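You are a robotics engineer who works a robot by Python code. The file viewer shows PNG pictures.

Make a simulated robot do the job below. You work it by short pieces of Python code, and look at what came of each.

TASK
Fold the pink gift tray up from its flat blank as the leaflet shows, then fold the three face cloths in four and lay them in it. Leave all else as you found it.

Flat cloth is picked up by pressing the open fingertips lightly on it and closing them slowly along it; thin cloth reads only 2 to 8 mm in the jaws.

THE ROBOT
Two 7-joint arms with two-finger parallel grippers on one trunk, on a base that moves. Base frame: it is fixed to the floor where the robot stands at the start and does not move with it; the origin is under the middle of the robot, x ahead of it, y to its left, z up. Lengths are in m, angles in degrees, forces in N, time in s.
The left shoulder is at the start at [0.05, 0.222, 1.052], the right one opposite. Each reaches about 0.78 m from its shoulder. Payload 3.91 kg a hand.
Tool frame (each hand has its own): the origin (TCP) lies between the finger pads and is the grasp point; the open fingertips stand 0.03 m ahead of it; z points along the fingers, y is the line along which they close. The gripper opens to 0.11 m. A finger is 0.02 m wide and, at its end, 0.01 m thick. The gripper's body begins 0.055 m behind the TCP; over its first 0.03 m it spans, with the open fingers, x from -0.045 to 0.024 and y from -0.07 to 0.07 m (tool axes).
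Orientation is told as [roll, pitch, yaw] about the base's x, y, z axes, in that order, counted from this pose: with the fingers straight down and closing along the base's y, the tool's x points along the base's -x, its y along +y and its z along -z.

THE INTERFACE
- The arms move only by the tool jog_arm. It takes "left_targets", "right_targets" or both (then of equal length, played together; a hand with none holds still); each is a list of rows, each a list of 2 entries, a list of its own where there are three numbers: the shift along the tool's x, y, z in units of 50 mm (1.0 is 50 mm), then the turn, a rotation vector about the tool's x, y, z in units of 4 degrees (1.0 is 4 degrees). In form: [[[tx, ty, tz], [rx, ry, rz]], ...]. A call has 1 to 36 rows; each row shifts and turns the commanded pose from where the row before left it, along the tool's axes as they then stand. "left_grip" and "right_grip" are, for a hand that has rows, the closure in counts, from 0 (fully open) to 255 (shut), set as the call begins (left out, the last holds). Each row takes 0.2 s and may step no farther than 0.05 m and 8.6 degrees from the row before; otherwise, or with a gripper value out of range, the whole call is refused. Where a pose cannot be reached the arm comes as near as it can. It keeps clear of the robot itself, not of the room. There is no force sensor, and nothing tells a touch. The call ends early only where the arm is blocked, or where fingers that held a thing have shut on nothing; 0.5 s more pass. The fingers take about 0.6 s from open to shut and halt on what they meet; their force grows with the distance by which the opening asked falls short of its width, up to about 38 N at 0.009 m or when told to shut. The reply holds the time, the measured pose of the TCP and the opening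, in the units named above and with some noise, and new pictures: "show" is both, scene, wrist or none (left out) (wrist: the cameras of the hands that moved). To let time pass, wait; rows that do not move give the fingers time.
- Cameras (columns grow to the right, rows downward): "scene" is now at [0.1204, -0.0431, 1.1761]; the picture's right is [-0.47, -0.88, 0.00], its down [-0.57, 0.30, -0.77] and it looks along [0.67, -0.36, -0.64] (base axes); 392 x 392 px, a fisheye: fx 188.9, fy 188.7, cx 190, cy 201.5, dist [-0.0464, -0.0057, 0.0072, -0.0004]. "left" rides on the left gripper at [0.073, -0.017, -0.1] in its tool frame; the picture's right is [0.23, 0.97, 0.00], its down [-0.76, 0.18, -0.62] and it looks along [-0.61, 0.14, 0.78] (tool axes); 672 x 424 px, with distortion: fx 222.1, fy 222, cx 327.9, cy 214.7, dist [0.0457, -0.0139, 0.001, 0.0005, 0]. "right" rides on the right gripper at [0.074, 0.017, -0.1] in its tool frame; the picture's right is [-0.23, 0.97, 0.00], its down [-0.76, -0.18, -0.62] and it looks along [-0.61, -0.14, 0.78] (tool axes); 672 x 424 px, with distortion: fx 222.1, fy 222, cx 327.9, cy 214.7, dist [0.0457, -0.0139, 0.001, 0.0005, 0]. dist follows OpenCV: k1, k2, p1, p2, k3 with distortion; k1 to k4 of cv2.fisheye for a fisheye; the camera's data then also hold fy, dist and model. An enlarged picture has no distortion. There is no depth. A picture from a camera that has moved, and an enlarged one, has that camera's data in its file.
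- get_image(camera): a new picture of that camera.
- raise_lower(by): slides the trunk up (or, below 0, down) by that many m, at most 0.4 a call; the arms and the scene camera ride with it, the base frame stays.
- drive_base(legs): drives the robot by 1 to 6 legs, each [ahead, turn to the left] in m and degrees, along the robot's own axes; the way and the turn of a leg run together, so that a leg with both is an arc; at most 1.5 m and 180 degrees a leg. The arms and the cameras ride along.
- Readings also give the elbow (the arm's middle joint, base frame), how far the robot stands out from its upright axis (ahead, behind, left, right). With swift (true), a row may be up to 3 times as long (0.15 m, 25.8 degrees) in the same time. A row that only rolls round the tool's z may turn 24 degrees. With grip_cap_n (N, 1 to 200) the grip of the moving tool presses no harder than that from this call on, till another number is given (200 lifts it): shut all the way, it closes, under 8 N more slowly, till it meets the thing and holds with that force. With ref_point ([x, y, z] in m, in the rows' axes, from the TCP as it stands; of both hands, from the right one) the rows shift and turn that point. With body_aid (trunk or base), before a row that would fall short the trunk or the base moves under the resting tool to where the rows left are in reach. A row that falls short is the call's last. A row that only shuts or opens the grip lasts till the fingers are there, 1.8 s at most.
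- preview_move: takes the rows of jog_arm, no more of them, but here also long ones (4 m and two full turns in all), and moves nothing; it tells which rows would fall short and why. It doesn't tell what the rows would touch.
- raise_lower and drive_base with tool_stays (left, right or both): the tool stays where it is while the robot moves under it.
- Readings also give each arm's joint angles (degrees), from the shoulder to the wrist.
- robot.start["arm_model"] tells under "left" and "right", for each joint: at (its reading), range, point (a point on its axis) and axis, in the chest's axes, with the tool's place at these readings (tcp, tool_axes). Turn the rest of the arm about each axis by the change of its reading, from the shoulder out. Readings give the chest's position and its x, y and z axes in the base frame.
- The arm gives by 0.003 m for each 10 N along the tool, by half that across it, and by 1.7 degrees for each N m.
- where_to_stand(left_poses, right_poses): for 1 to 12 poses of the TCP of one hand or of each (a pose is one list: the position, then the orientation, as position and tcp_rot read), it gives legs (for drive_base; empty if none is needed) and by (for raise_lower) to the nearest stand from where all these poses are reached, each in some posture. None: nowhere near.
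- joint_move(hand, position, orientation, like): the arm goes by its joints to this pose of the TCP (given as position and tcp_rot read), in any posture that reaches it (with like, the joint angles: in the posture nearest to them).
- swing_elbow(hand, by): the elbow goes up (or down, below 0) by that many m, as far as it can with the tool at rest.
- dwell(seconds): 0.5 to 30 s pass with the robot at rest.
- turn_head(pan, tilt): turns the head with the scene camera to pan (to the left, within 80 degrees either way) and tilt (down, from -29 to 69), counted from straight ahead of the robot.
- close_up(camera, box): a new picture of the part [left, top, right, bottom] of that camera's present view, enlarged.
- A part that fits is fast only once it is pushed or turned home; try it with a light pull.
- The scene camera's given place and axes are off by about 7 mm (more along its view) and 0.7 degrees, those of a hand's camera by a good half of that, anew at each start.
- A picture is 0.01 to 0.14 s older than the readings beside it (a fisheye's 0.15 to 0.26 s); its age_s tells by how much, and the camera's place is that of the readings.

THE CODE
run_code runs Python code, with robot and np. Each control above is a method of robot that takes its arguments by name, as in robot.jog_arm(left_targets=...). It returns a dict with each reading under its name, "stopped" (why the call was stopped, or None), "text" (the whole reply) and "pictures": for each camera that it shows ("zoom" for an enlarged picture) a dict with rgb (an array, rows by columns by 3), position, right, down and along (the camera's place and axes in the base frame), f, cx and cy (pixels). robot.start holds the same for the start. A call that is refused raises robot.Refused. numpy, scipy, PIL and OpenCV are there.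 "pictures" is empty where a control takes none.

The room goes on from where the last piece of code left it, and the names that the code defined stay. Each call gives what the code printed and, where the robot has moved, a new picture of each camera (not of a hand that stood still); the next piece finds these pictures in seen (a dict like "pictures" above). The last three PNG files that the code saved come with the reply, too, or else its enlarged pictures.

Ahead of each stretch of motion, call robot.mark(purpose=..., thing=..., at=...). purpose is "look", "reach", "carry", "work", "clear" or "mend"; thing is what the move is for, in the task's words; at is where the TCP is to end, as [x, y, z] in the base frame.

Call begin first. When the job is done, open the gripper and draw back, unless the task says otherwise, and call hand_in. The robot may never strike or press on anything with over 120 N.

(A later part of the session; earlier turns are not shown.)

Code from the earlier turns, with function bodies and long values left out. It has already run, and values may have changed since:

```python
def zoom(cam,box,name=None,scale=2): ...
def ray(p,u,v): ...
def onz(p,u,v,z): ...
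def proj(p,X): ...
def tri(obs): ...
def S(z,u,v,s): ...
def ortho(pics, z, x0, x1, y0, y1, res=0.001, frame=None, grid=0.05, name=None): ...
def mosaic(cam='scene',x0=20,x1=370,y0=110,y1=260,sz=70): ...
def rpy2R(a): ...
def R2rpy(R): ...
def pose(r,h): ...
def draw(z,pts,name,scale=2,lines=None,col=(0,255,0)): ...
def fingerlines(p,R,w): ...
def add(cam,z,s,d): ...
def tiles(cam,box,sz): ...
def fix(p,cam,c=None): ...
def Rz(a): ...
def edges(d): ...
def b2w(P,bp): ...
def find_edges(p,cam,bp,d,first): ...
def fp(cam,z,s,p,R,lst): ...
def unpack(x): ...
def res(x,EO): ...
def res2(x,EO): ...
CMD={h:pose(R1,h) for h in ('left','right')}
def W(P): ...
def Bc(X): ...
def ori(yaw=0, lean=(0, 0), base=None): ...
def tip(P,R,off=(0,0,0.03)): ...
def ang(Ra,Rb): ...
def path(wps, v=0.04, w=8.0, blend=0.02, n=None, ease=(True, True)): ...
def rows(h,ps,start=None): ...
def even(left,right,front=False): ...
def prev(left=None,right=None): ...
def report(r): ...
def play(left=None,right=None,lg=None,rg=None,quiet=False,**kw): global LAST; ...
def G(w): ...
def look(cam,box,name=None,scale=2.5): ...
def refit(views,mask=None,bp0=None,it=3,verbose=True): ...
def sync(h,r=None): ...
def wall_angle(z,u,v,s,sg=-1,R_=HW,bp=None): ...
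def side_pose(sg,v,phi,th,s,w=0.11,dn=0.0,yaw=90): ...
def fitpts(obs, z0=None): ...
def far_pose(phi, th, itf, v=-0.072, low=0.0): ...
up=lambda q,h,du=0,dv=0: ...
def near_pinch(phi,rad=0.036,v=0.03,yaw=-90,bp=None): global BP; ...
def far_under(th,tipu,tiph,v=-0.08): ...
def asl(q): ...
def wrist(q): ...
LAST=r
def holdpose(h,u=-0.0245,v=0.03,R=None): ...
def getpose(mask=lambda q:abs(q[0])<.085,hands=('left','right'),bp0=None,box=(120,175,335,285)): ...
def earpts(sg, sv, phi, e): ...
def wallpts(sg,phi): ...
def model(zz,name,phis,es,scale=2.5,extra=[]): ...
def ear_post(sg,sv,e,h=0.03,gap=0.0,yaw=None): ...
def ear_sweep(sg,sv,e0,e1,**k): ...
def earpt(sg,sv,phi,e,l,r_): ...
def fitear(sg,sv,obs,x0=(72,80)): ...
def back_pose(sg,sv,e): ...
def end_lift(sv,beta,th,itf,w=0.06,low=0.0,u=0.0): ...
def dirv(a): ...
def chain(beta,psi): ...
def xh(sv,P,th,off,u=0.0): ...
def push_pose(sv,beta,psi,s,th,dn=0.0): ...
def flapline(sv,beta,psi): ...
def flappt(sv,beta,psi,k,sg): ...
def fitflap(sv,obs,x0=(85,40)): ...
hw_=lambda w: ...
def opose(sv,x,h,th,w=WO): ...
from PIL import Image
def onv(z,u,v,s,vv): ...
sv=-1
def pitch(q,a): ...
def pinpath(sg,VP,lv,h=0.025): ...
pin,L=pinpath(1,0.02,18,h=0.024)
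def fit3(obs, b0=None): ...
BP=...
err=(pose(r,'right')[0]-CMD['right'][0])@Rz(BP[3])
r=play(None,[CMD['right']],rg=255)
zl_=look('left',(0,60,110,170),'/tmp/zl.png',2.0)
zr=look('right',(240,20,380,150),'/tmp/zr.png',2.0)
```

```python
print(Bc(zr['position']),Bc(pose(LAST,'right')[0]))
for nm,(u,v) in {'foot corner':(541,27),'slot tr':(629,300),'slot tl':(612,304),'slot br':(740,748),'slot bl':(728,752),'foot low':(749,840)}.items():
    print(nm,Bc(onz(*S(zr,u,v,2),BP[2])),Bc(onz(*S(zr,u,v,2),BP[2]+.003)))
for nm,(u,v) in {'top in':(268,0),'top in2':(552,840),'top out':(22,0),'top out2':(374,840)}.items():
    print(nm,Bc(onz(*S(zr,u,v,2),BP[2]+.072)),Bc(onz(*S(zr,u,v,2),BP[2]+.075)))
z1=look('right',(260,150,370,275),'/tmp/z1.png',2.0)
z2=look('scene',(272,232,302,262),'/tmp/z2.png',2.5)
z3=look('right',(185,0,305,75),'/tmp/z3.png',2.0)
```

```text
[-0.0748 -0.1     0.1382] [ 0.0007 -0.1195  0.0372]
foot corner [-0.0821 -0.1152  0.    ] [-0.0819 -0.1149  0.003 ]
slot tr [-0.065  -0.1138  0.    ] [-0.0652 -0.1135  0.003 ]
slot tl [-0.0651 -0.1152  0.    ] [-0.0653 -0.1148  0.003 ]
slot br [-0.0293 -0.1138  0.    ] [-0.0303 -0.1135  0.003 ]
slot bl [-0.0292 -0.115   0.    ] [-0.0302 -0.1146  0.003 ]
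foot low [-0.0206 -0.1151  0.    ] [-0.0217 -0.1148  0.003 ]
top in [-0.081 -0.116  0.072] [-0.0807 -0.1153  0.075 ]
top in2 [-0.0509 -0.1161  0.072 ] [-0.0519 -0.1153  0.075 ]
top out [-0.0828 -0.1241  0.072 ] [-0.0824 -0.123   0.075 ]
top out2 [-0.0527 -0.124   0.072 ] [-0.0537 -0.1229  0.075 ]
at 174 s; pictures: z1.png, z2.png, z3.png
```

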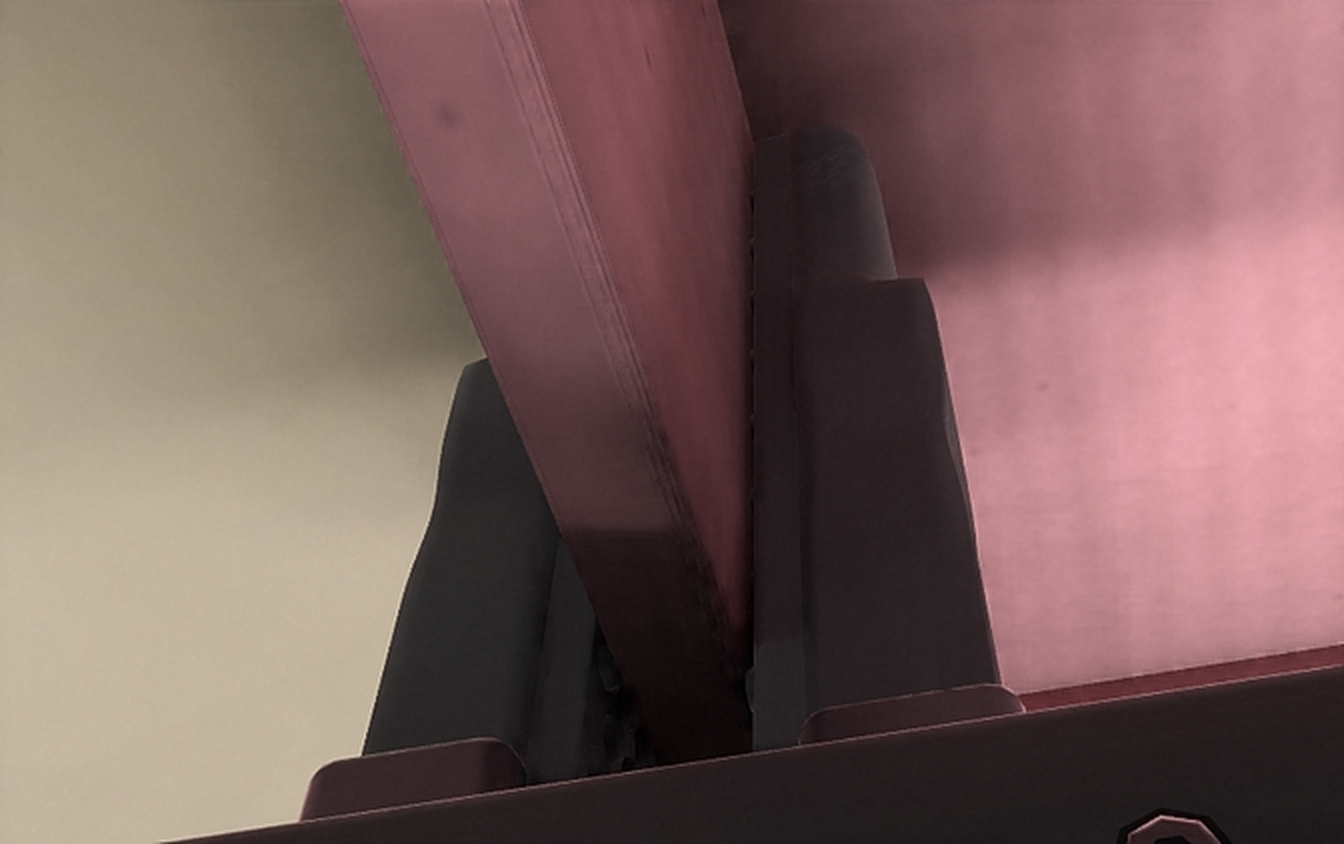

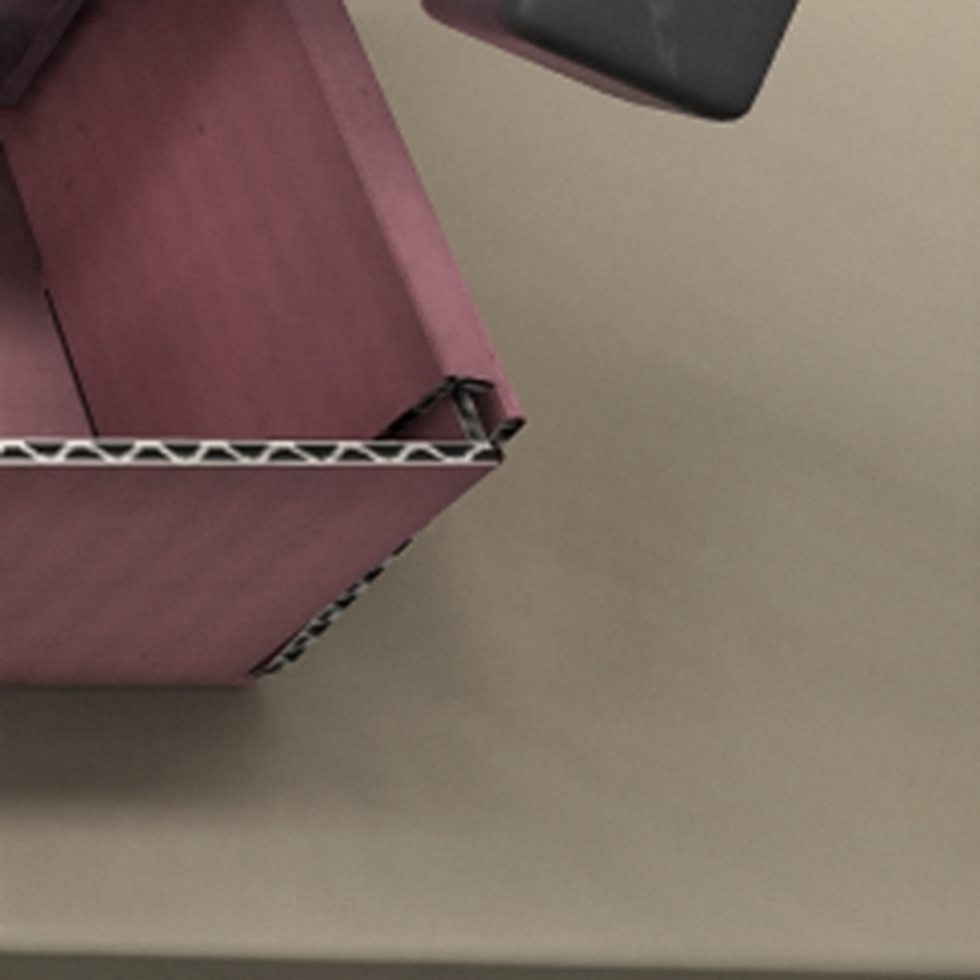

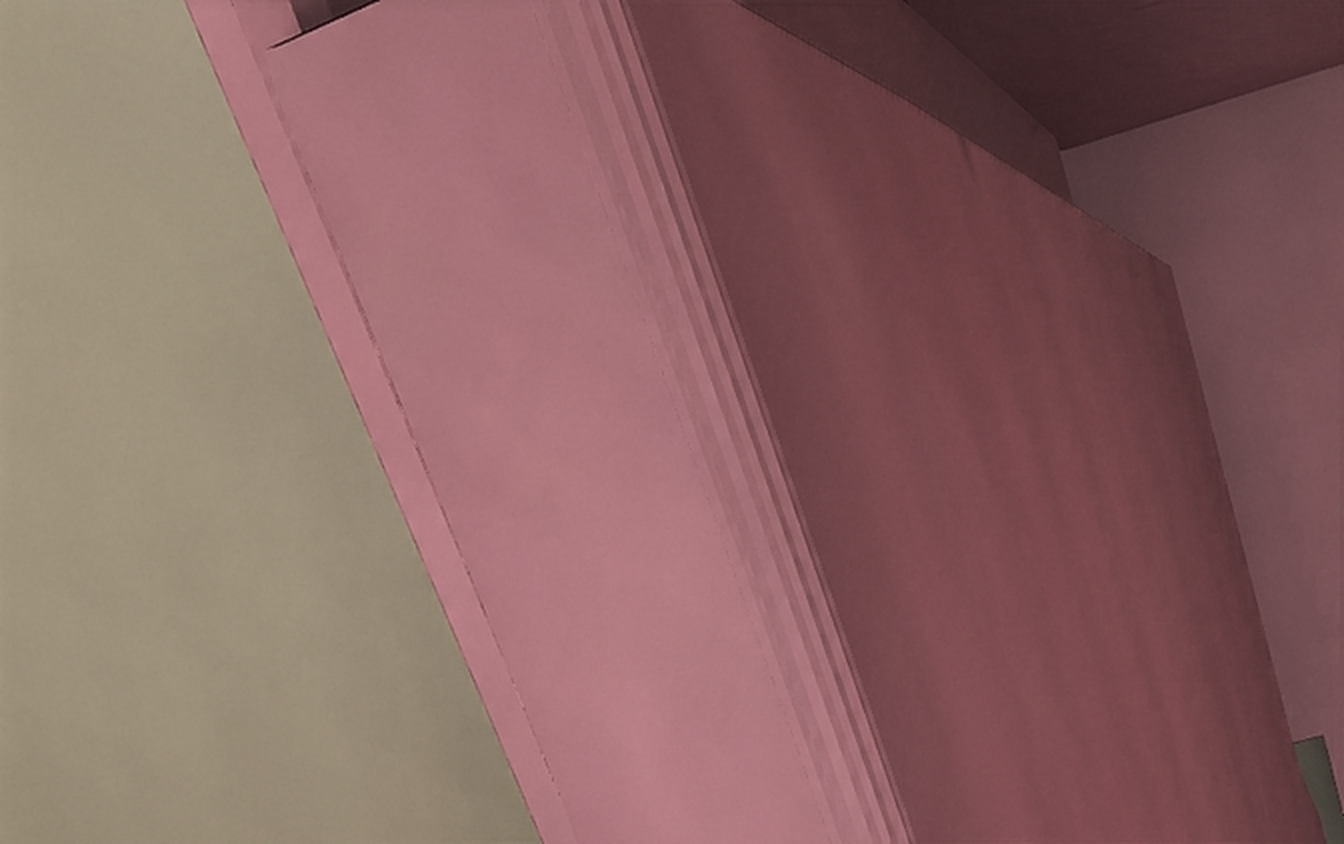

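```python
def onu(z,u,v,s,uu):
    _,a,b_=S(z,u,v,s); d=ray(z,a,b_)@Rz(BP[3]);o=Bc(z['position']);return o+d*(uu-o[0])/d[0]
for nm,(u,v) in {'in tip':(755,140),'in mid':(752,450),'in root':(753,745),'bump':(744,690),'out pad':(600,610),'out root':(592,775),'out bump':(640,760)}.items():
    print(nm,onu(z1,u,v,2,-0.0093))
for nm,(u,v) in {'top out':(560,530),'top out':(650,765),'top in':(690,530),'top in':(748,720)}.items():
    print(nm,Bc(onz(*S(z1,u,v,2),BP[2]+.074)))
r=robot.dwell(seconds=0.5);LAST=r;report(r)
im=np.array(Image.open('/tmp/z1.png')).astype(float);Image.fromarray(np.clip((im/255)**0.55*330,0,255).astype(np.uint8)).save('/tmp/z1b.png')
z4=look('left',(0,0,110,110),'/tmp/z4.png',2.0)
```

```text
in tip [-0.0093 -0.114   0.0082]
in mid [-0.0093 -0.1146  0.0551]
in root [-0.0093 -0.1147  0.0818]
bump [-0.0093 -0.1152  0.0775]
out pad [-0.0093 -0.1248  0.0687]
out root [-0.0093 -0.1242  0.0822]
out bump [-0.0093 -0.1214  0.0816]
top out [ 0.0001 -0.1238  0.074 ]
top in [-0.0027 -0.1165  0.074 ]
left tcpB [-0.0002  0.1673  0.1299] err [-0.1792 -0.7169 -0.1   ] rot [-0.1  0.2  0. ] w 0.0303 q [83.8, 16.9, -87.0, 96.6, 84.5, -91.9, 74.3]
right tcpB [ 0.0008 -0.1196  0.0371] err [ 0.7599 -0.1389  0.6   ] rot [-0.1  0.1 -0.2] w 0.0087 q [62.3, 63.1, -79.5, 112.4, 73.1, -81.7, 54.8]
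t 174.8 chest z 1.1457 stopped None
at 175 s; pictures: scene, z1b.png, z4.png
```

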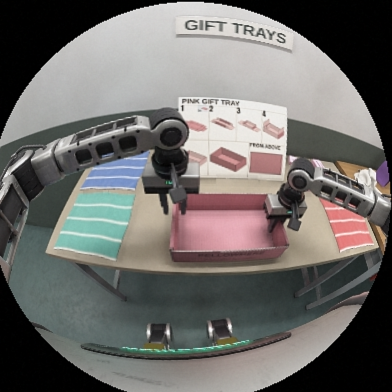

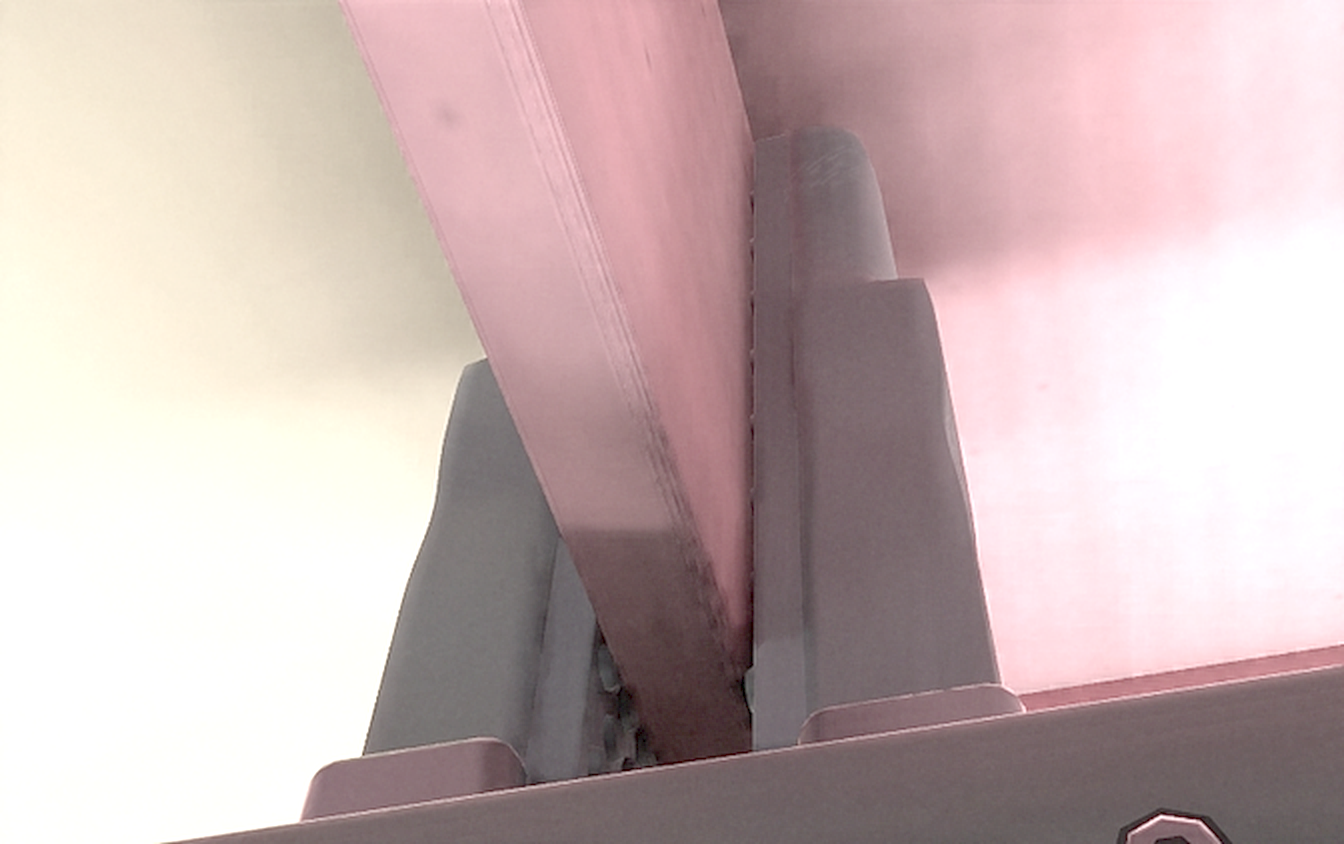

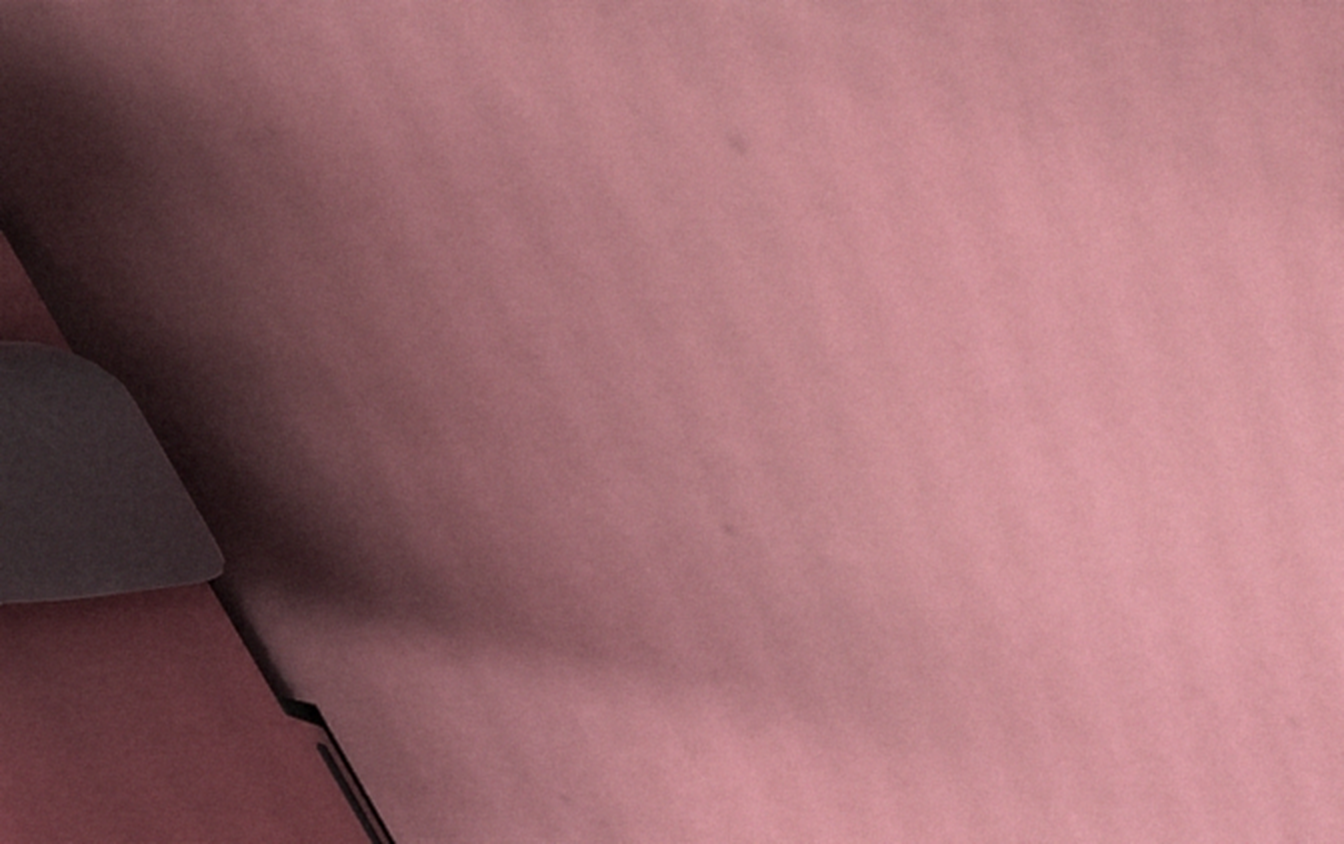

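```python
BP=fit3([(zr,629,300,2,(-0.0636,-0.1394,0)),(zr,740,748,2,(-0.028,-0.1394,0)),(zl_,330,246,2,(0.028,-0.1394,0)),(zl_,501,546,2,(0.0636,-0.1394,0))])
TB=(15,88,65,135)
za=look('left',TB,'/tmp/za.png',2.0)
zb=look('scene',(272,232,302,262),'/tmp/zb.png',2.5)
```

```text
res mm [0.4 0.4 0.4 0.4] moved [-0.0019  0.0259  0.    ] 0.36
at 175 s; pictures: za.png, zb.png
```

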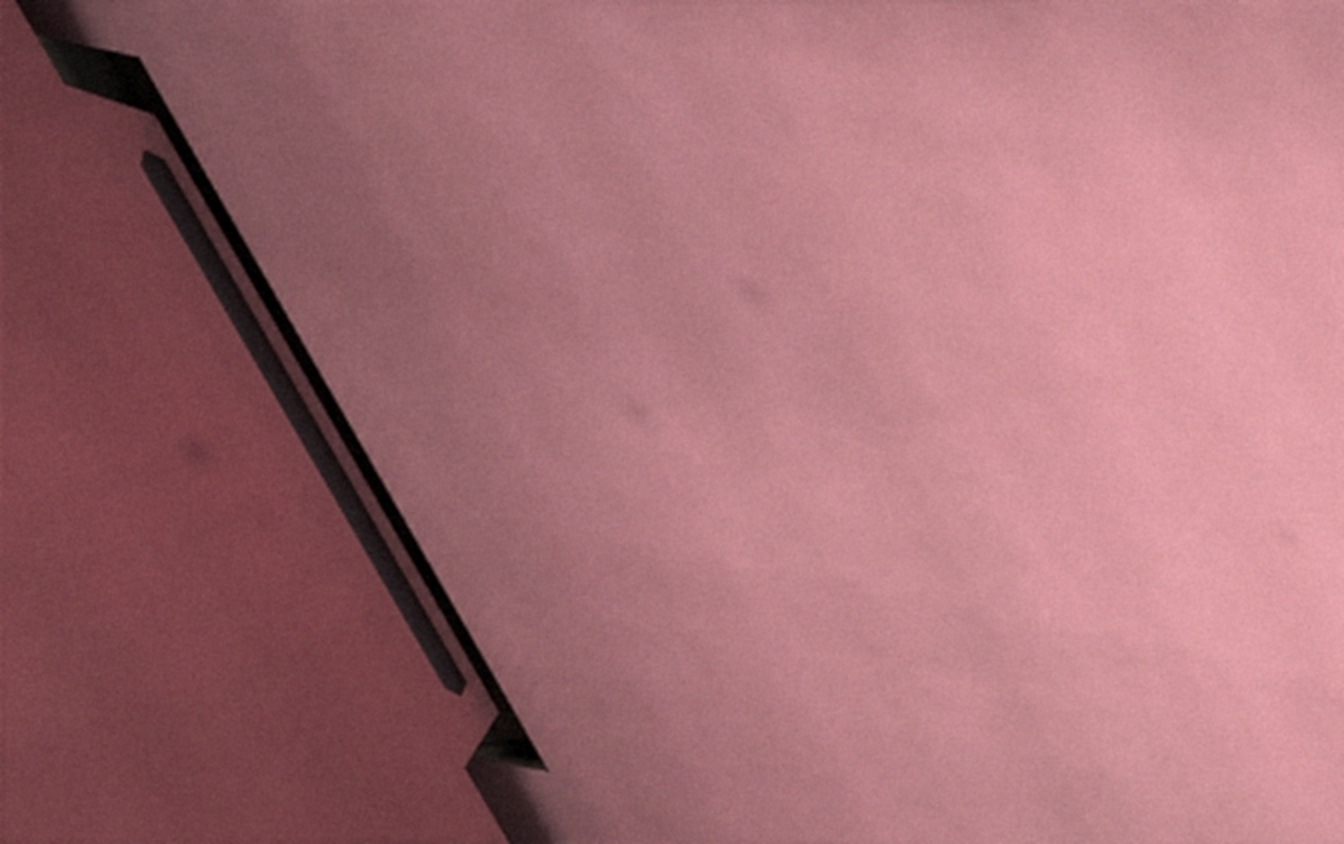

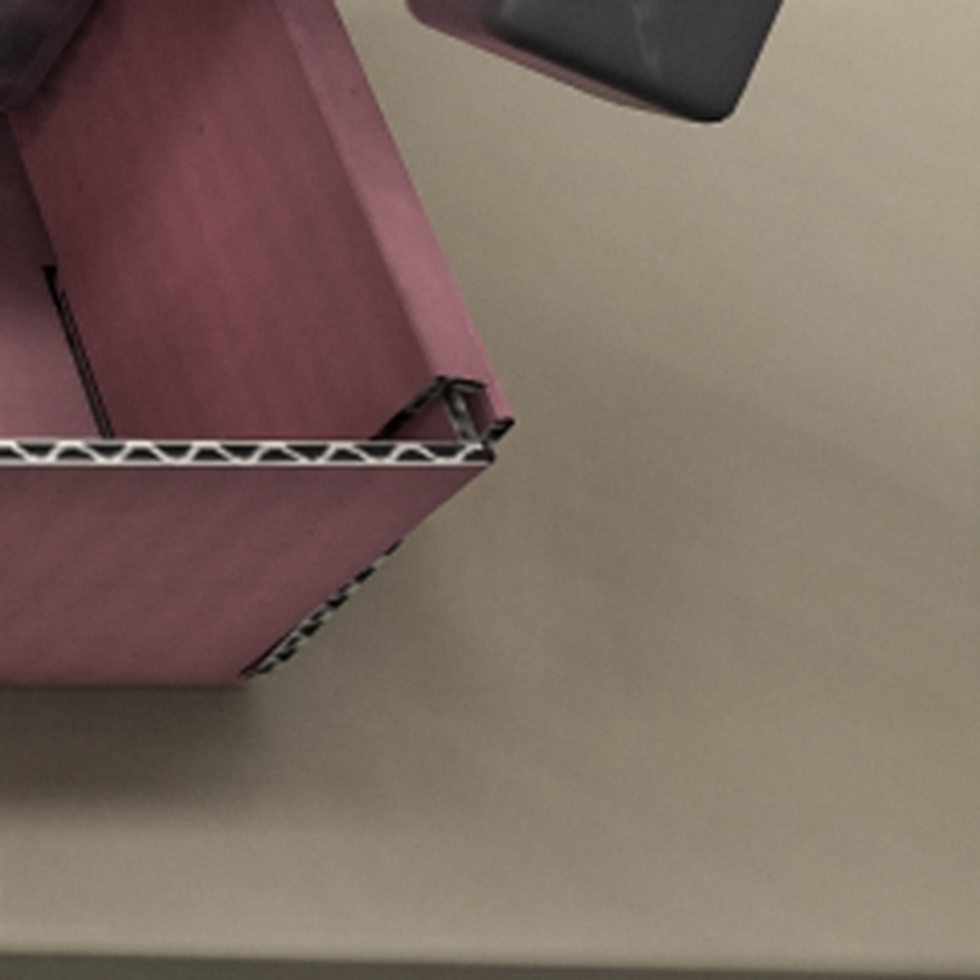

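```python
def tabdepth(z,slot,pts,off,sgn=-1):
    A=[Bc(onz(*S(z,u,v,2),BP[2])) for u,v in slot];print('slot',A)
    for nm,(u,v) in pts.items():
        P=onv(z,u,v,2,A[0][1]);vv=np.interp(P[0],[A[0][0],A[1][0]],[A[0][1],A[1][1]])+sgn*off
        print(nm,(onv(z,u,v,2,vv)*1000).round(1))
tabdepth(za,[(140,58),(548,771)],{'tip1':(155,114),'tip2':(497,711),'edge1':(64,84),'edge2':(467,767),'bead1':(148,152),'bead2':(462,694)},0.0012)
print(Bc(za['position']))
```

```text
slot [array([ 0.0286, -0.1395,  0.    ]), array([ 0.0645, -0.1396,  0.    ])]
tip1 [  31.5 -140.7   -0.3]
tip2 [  61.5 -140.8   -0.3]
edge1 [  29.5 -140.7    2.7]
edge2 [  63.7 -140.8    2.6]
bead1 [  33.  -140.7    0.9]
bead2 [  60.2 -140.8    0.9]
[-0.0702  0.1249  0.2301]
at 175 s; pictures: none, as the robot has not moved
```

```python
q0=CMD['right']
robot.mark(purpose='work',thing='pink gift tray: press the right inner wall down so its tabs drop in',at=list(map(float,up(q0,-0.004)[0])))
r=play(None,[up(q0,-d) for d in (0.002,0.005,0.008,0.011)],rg=255,grip_cap_n=18)
za=look('left',TB,'/tmp/za.png',2.0)
zb=look('scene',(272,232,302,262),'/tmp/zb.png',2.5)
```

```text
left tcpB [0.0015 0.1418 0.1301] err [-1.2782 -0.3134  0.1   ] rot [-0.1  0.1  0. ] w 0.0303 q [83.8, 16.9, -87.0, 96.6, 84.4, -91.9, 74.3]
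right tcpB [ 0.0018 -0.1456  0.0353] err [ 0.8573 -0.1249  9.8   ] rot [-0.3 -0.3 -0.2] w 0.0093 q [61.9, 62.9, -79.5, 112.1, 72.5, -81.4, 54.8]
t 176.1 chest z 1.1458 stopped None
at 176 s; pictures: scene, za.png, zb.png
```

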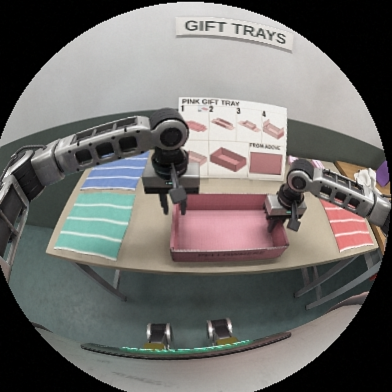

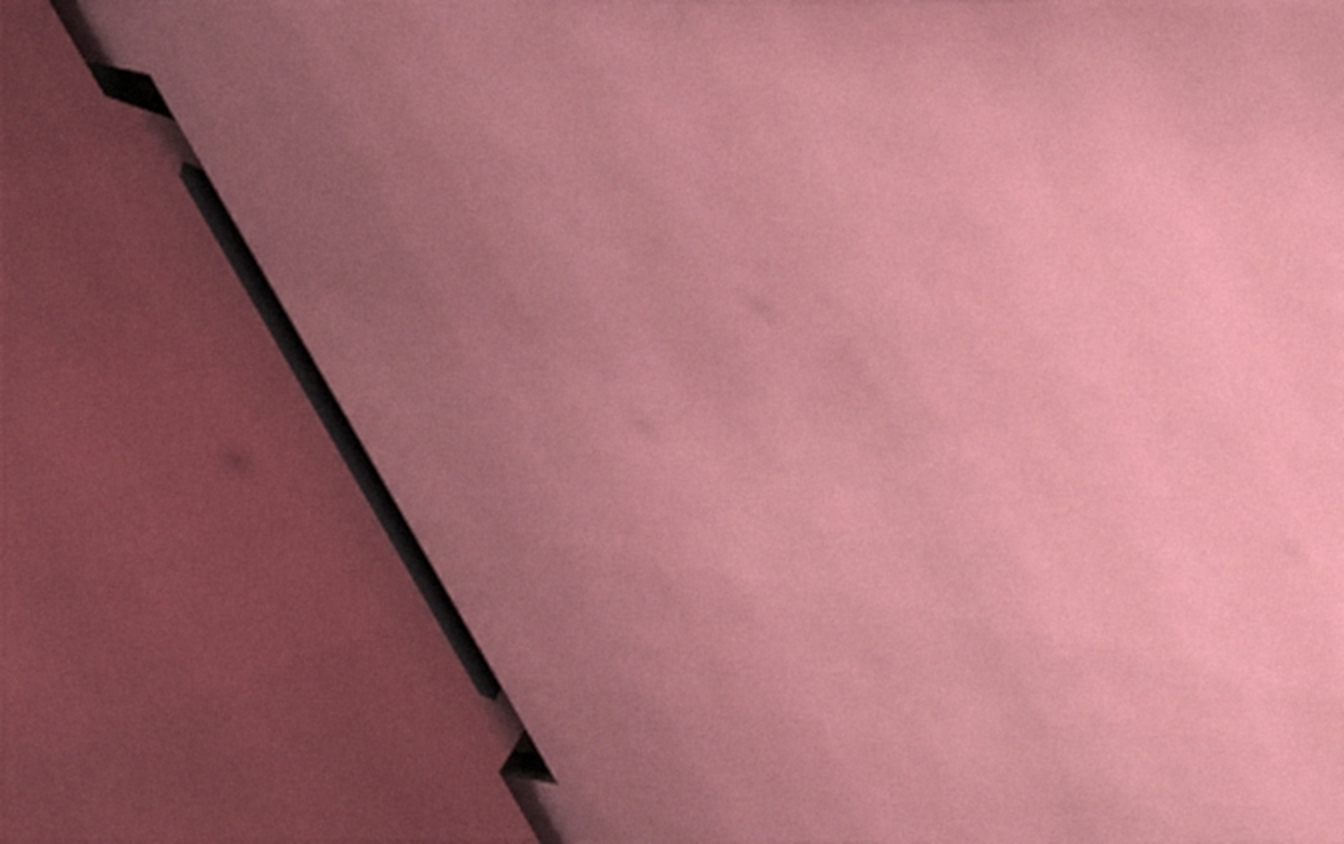

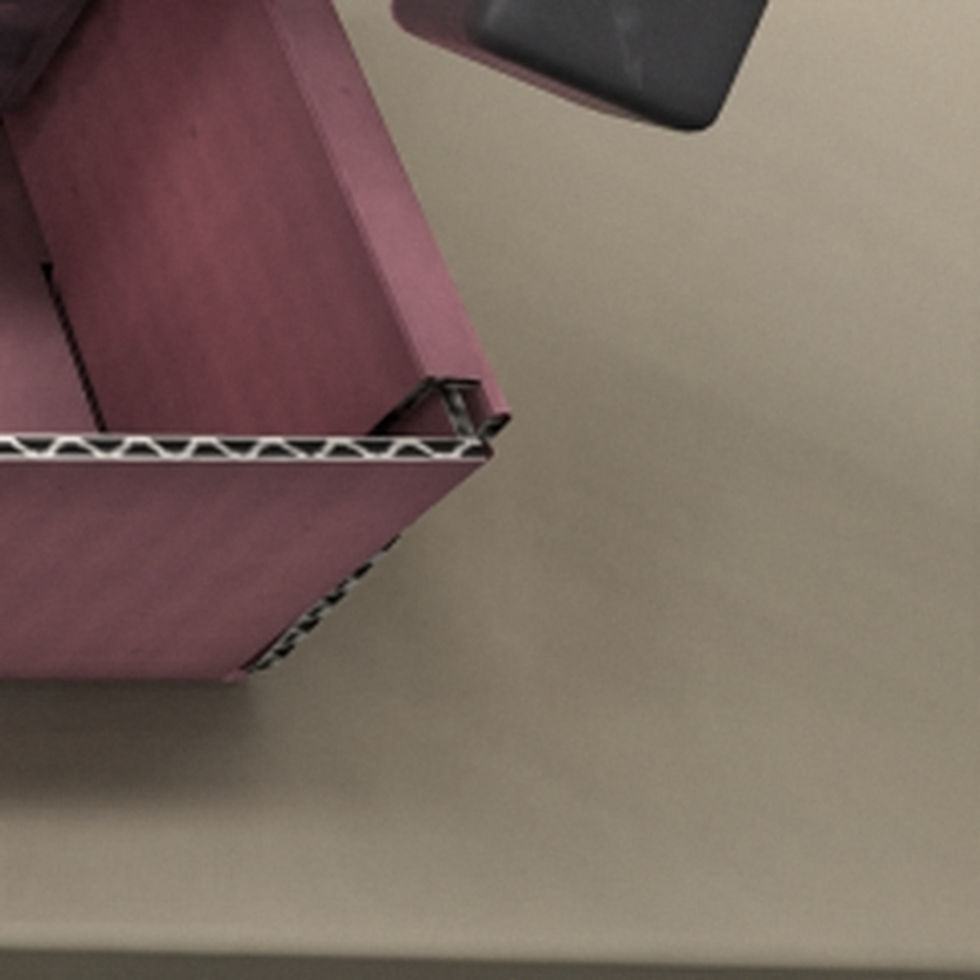

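```python
tabdepth(za,[(150,74),(557,783)],{'edge1':(105,95),'edge2':(500,771),'bead1':(186,163),'bead2':(492,697)},0.0012)
r=play(None,[up(q0,-d) for d in (0.013,0.015)])
za=look('left',TB,'/tmp/za.png',2.0)
zr=look('right',(240,20,380,150),'/tmp/zr.png',2.0)
```

```text
slot [array([ 0.0285, -0.1394,  0.    ]), array([ 0.0644, -0.1395,  0.    ])]
edge1 [  29.5 -140.6    1.3]
edge2 [  63.6 -140.7    1.3]
bead1 [  33.  -140.6   -0.4]
bead2 [  60.  -140.7   -0.3]
left tcpB [0.001  0.1418 0.1305] err [-1.6899 -0.29    0.5   ] rot [-0.1  0.1  0. ] w 0.0303 q [83.8, 16.9, -87.0, 96.6, 84.5, -91.9, 74.3]
right tcpB [ 0.0021 -0.1456  0.0343] err [ 1.1707 -0.167  12.8   ] rot [-0.3 -0.8 -0.2] w 0.0096 q [61.7, 62.9, -79.5, 112.3, 71.8, -81.0, 55.0]
t 176.8 chest z 1.1459 stopped None
at 177 s; pictures: scene, za.png, zr.png
```

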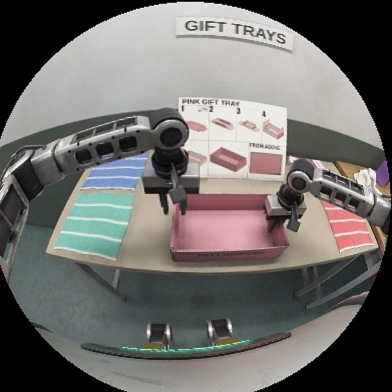

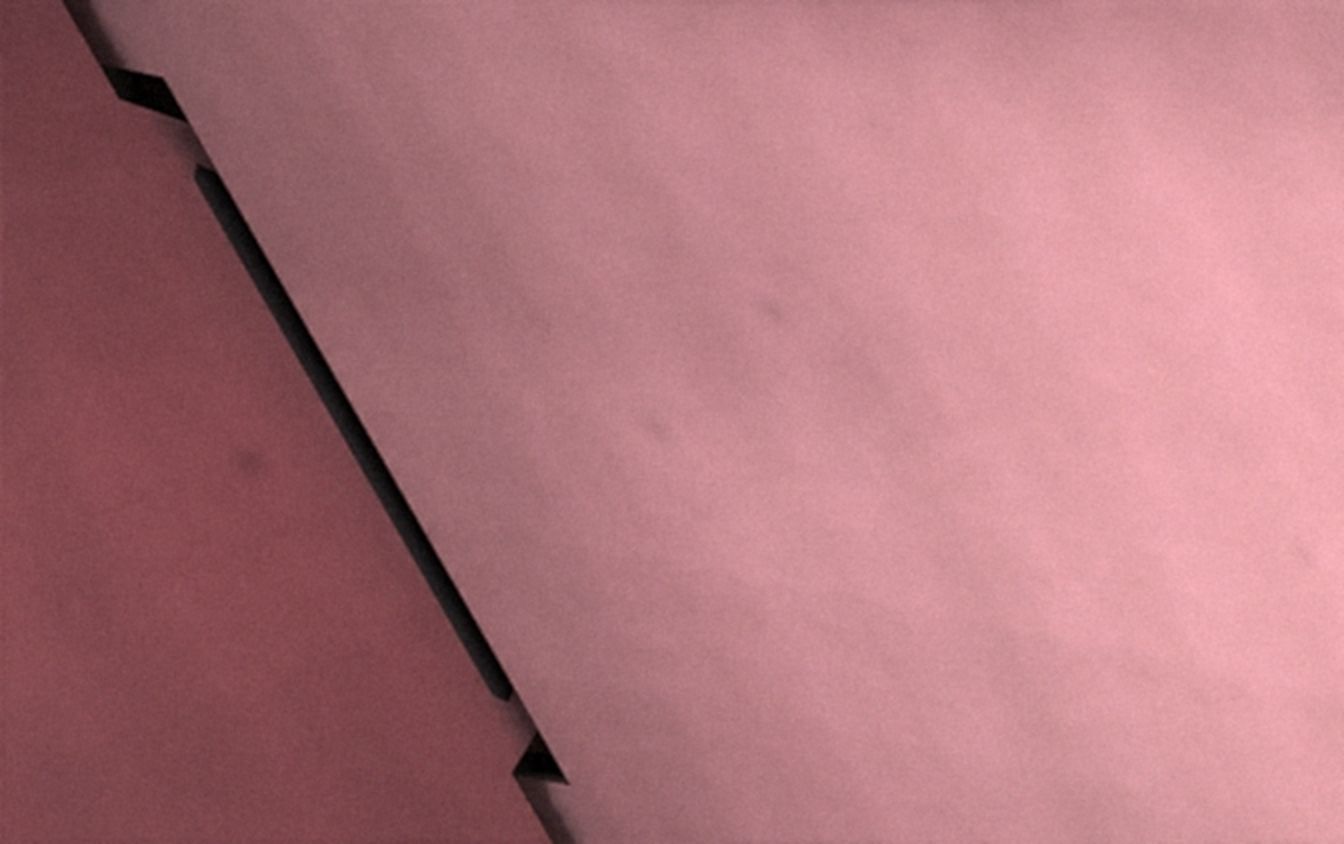

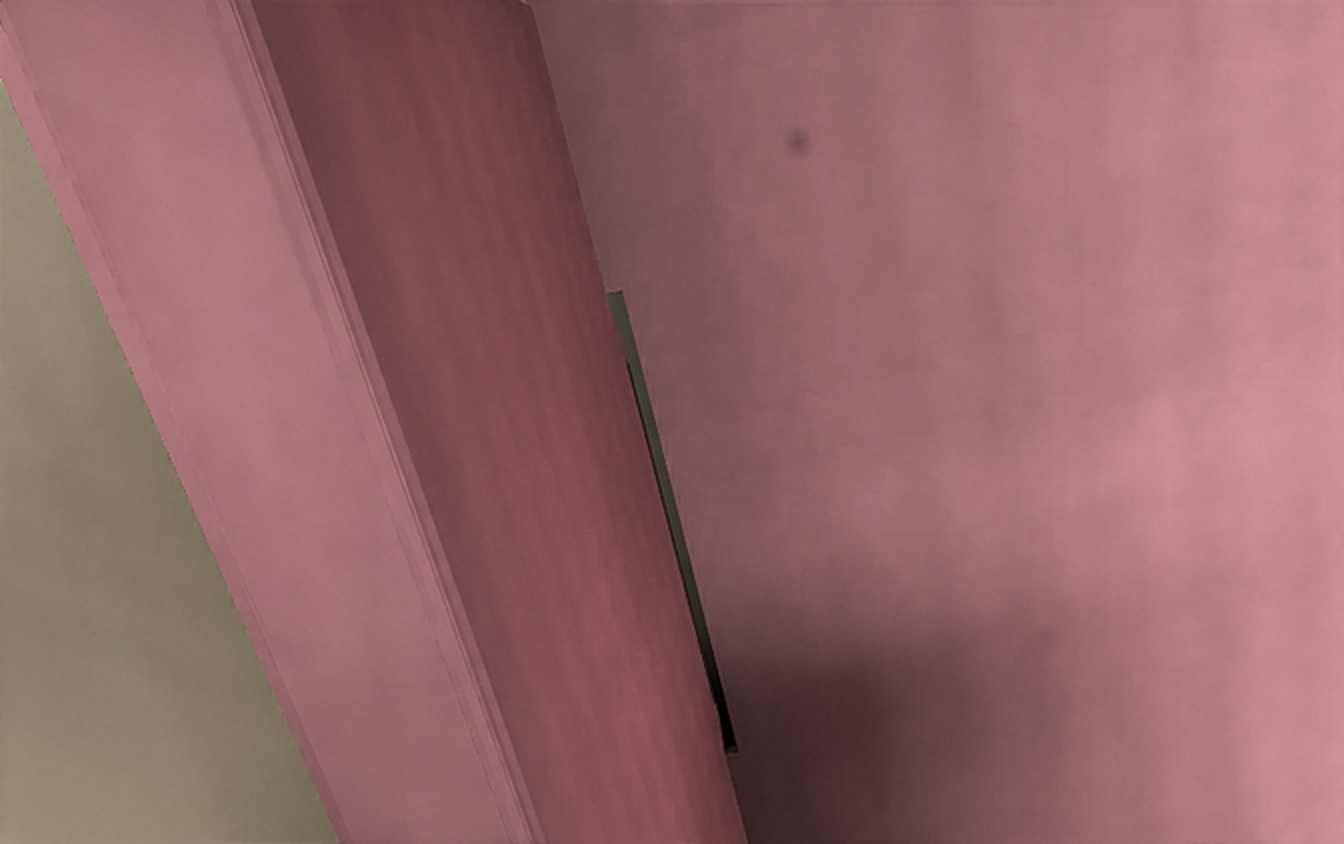

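```python
tabdepth(za,[(162,77),(569,785)],{'edge1':(119,97),'edge2':(513,773)},0.0012)
r=play(None,[up(q0,-d) for d in (0.010,0.005,0.003)],quiet=True)
qr=tip((0,-0.150,0.10),ori(0))
robot.mark(purpose='clear',thing='pink gift tray: right end wall',at=list(map(float,qr[0])))
r=play(None,path([CMD['right'],up(q0,0.0),up(q0,0.07),qr],v=0.03,blend=0.005),rg=G(0.03),grip_cap_n=200)
za=look('left',TB,'/tmp/za.png',2.0)
zb=look('scene',(272,232,302,262),'/tmp/zb.png',2.5)
pr=fix(robot.get_image(camera='right')['pictures']['right'],'right')
p=proj(pr,W((0.046,0.14,0.002)))[0];print(p)
TL=(p[0]-25,p[1]-24,p[0]+25,p[1]+24)
zt=look('right',TL,'/tmp/zt.png',2.0)
```

```text
slot [array([ 0.0285, -0.1394,  0.    ]), array([ 0.0645, -0.1395,  0.    ])]
edge1 [  29.5 -140.6    1.2]
edge2 [  63.7 -140.7    1.2]
left tcpB [0.0026 0.1413 0.13  ] err [-0.1649 -0.814   0.    ] rot [-0.1  0.2  0. ] w 0.0303 q [83.8, 16.9, -87.0, 96.6, 84.5, -91.9, 74.3]
right tcpB [-0.0002 -0.1497  0.1296] err [-0.1522  0.3065 -0.4   ] rot [-0.1  0.  -0.1] w 0.03 q [72.1, 66.1, -73.6, 117.3, 83.5, -93.3, 54.9]
t 179.0 chest z 1.146 stopped None
[635.1501 112.3473]
at 179 s; pictures: scene, right, za.png, zb.png, zt.png
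```

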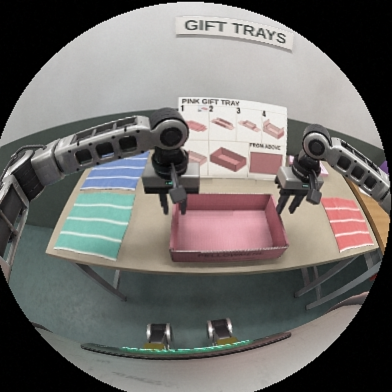

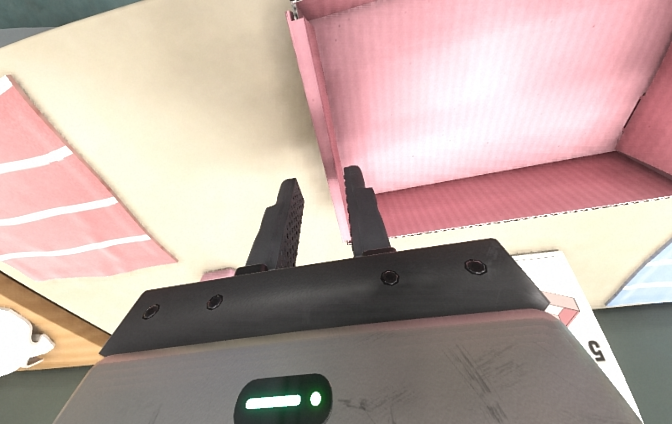

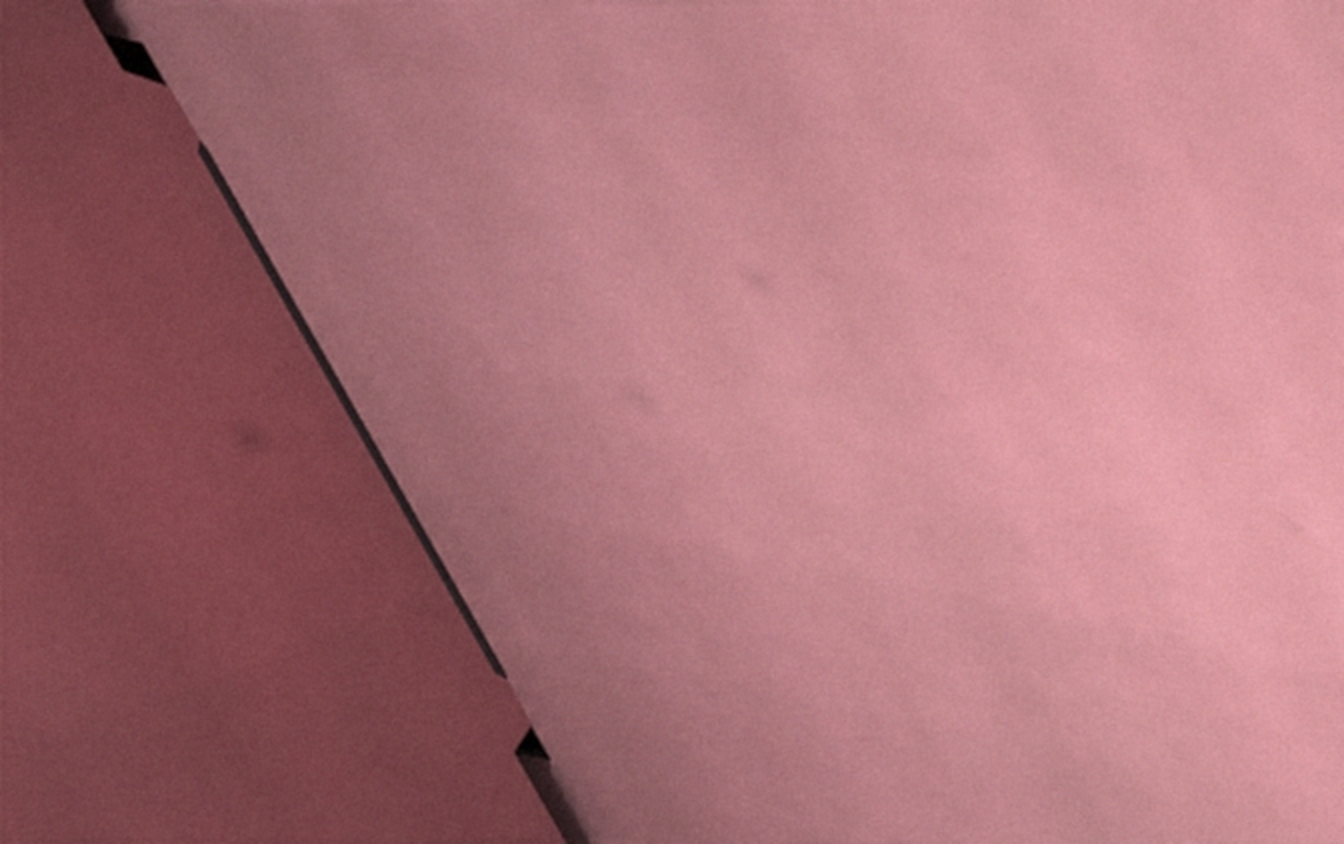

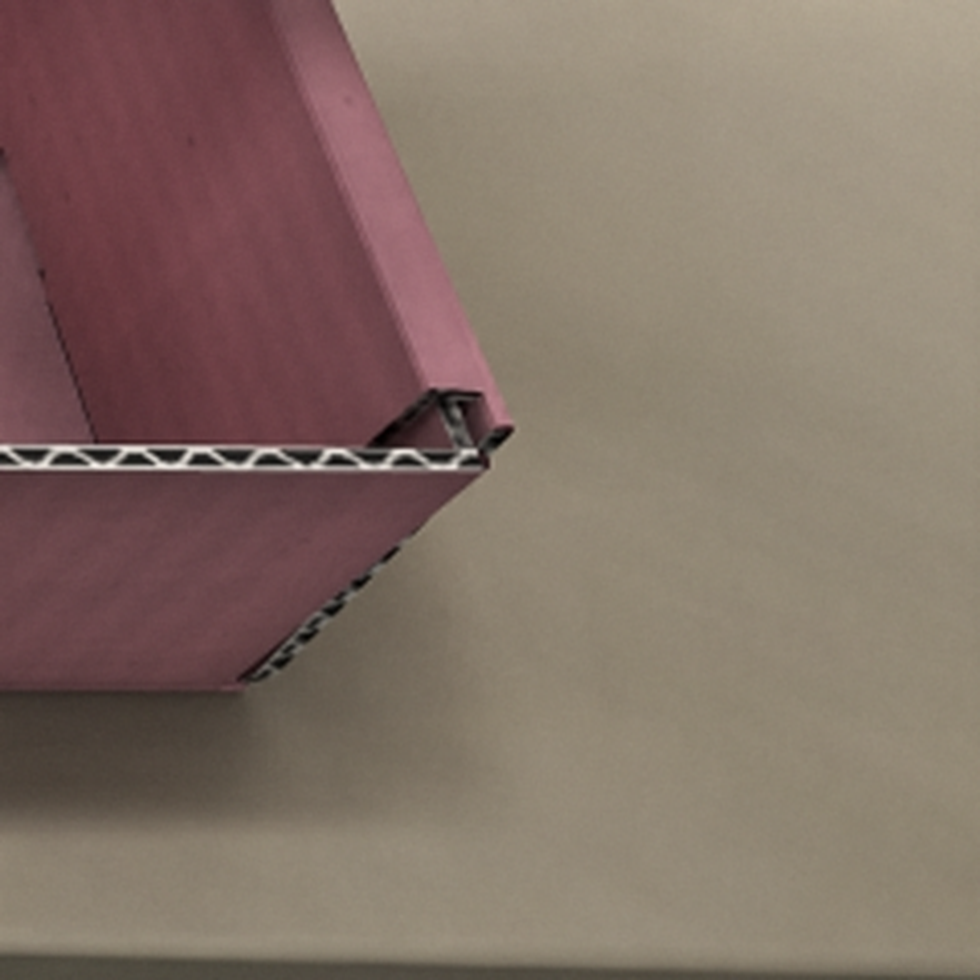

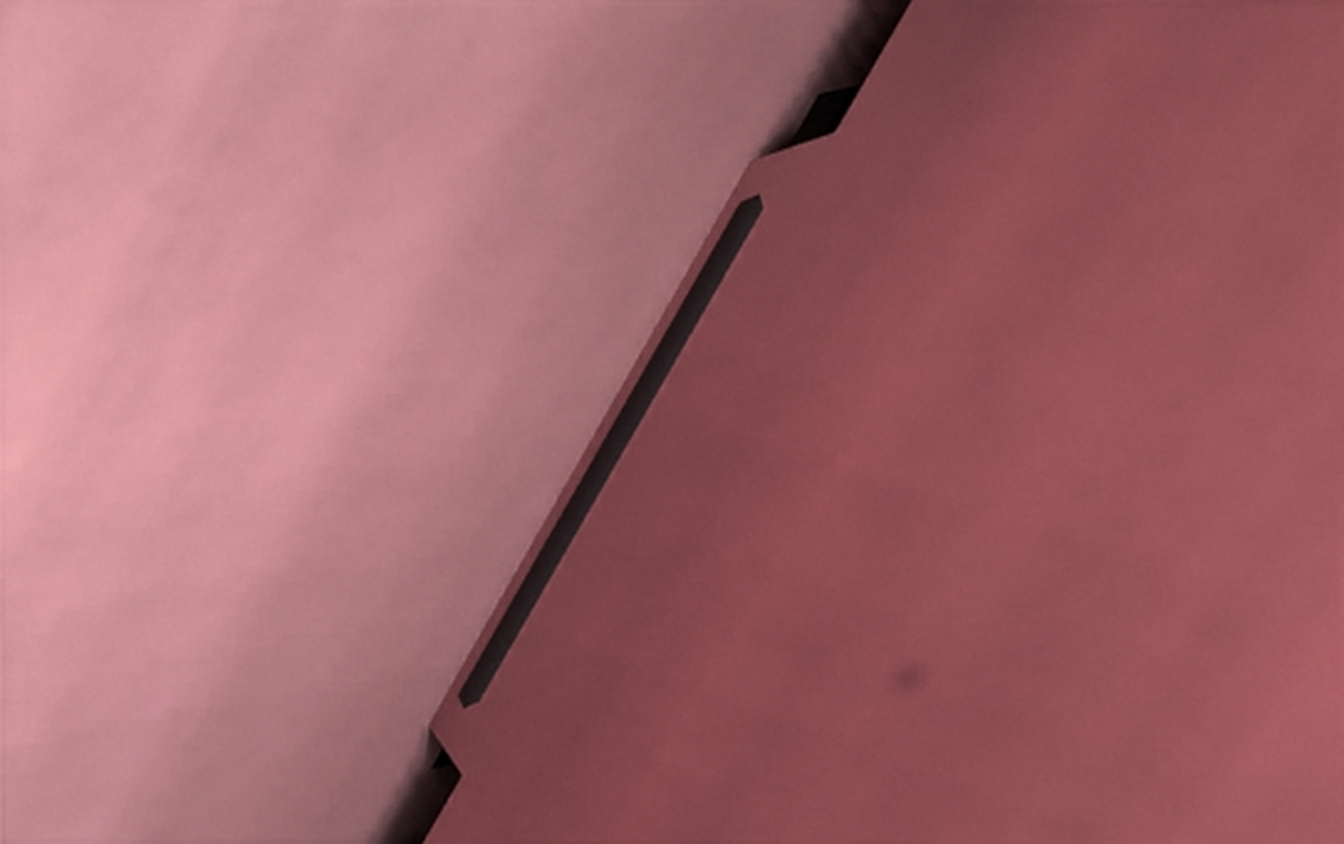

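```python
q0=tip((0,0.1452,0.0068),ori(0))
robot.mark(purpose='mend',thing='pink gift tray: press the left inner wall out and down so its tabs drop in',at=list(map(float,q0[0])))
r=play(path([CMD['left'],tip((0,0.1448,0.08),ori(0)),q0],v=0.03,blend=0.005),None,quiet=True)
r=play([q0],None,lg=255)
zt=look('right',TL,'/tmp/zt0.png',2.0)
if r['left_gripper_width']<0.0105:
    r=play([up(q0,-d) for d in (0.002,0.005,0.008,0.011,0.0135)],None,lg=255,grip_cap_n=18)
zt=look('right',TL,'/tmp/zt.png',2.0)
```

```text
left tcpB [0.0002 0.1444 0.0363] err [ 0.2432 -0.8281 -0.5   ] rot [-0.1  0.2  0.2] w 0.0087 q [74.3, 16.8, -92.8, 93.3, 74.7, -83.6, 73.0]
right tcpB [-0.0001 -0.1496  0.1289] err [-0.0727  0.4235 -1.1   ] rot [-0.1  0.  -0.1] w 0.03 q [72.0, 66.1, -73.6, 117.3, 83.4, -93.2, 55.0]
t 181.0 chest z 1.146 stopped None
left tcpB [0.0004 0.1443 0.0349] err [ 0.3601 -0.9076 11.6   ] rot [ 0.  -0.1  0.1] w 0.0093 q [74.0, 16.6, -92.8, 92.8, 74.3, -83.5, 72.8]
right tcpB [-0.0008 -0.1494  0.1297] err [-0.8164  0.5872 -0.3   ] rot [-0.1 -0.1 -0.1] w 0.03 q [72.0, 66.0, -73.6, 117.1, 83.4, -93.2, 54.9]
t 182.5 chest z 1.1462 stopped None
at 183 s; pictures: scene, left, zt0.png, zt.png
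```

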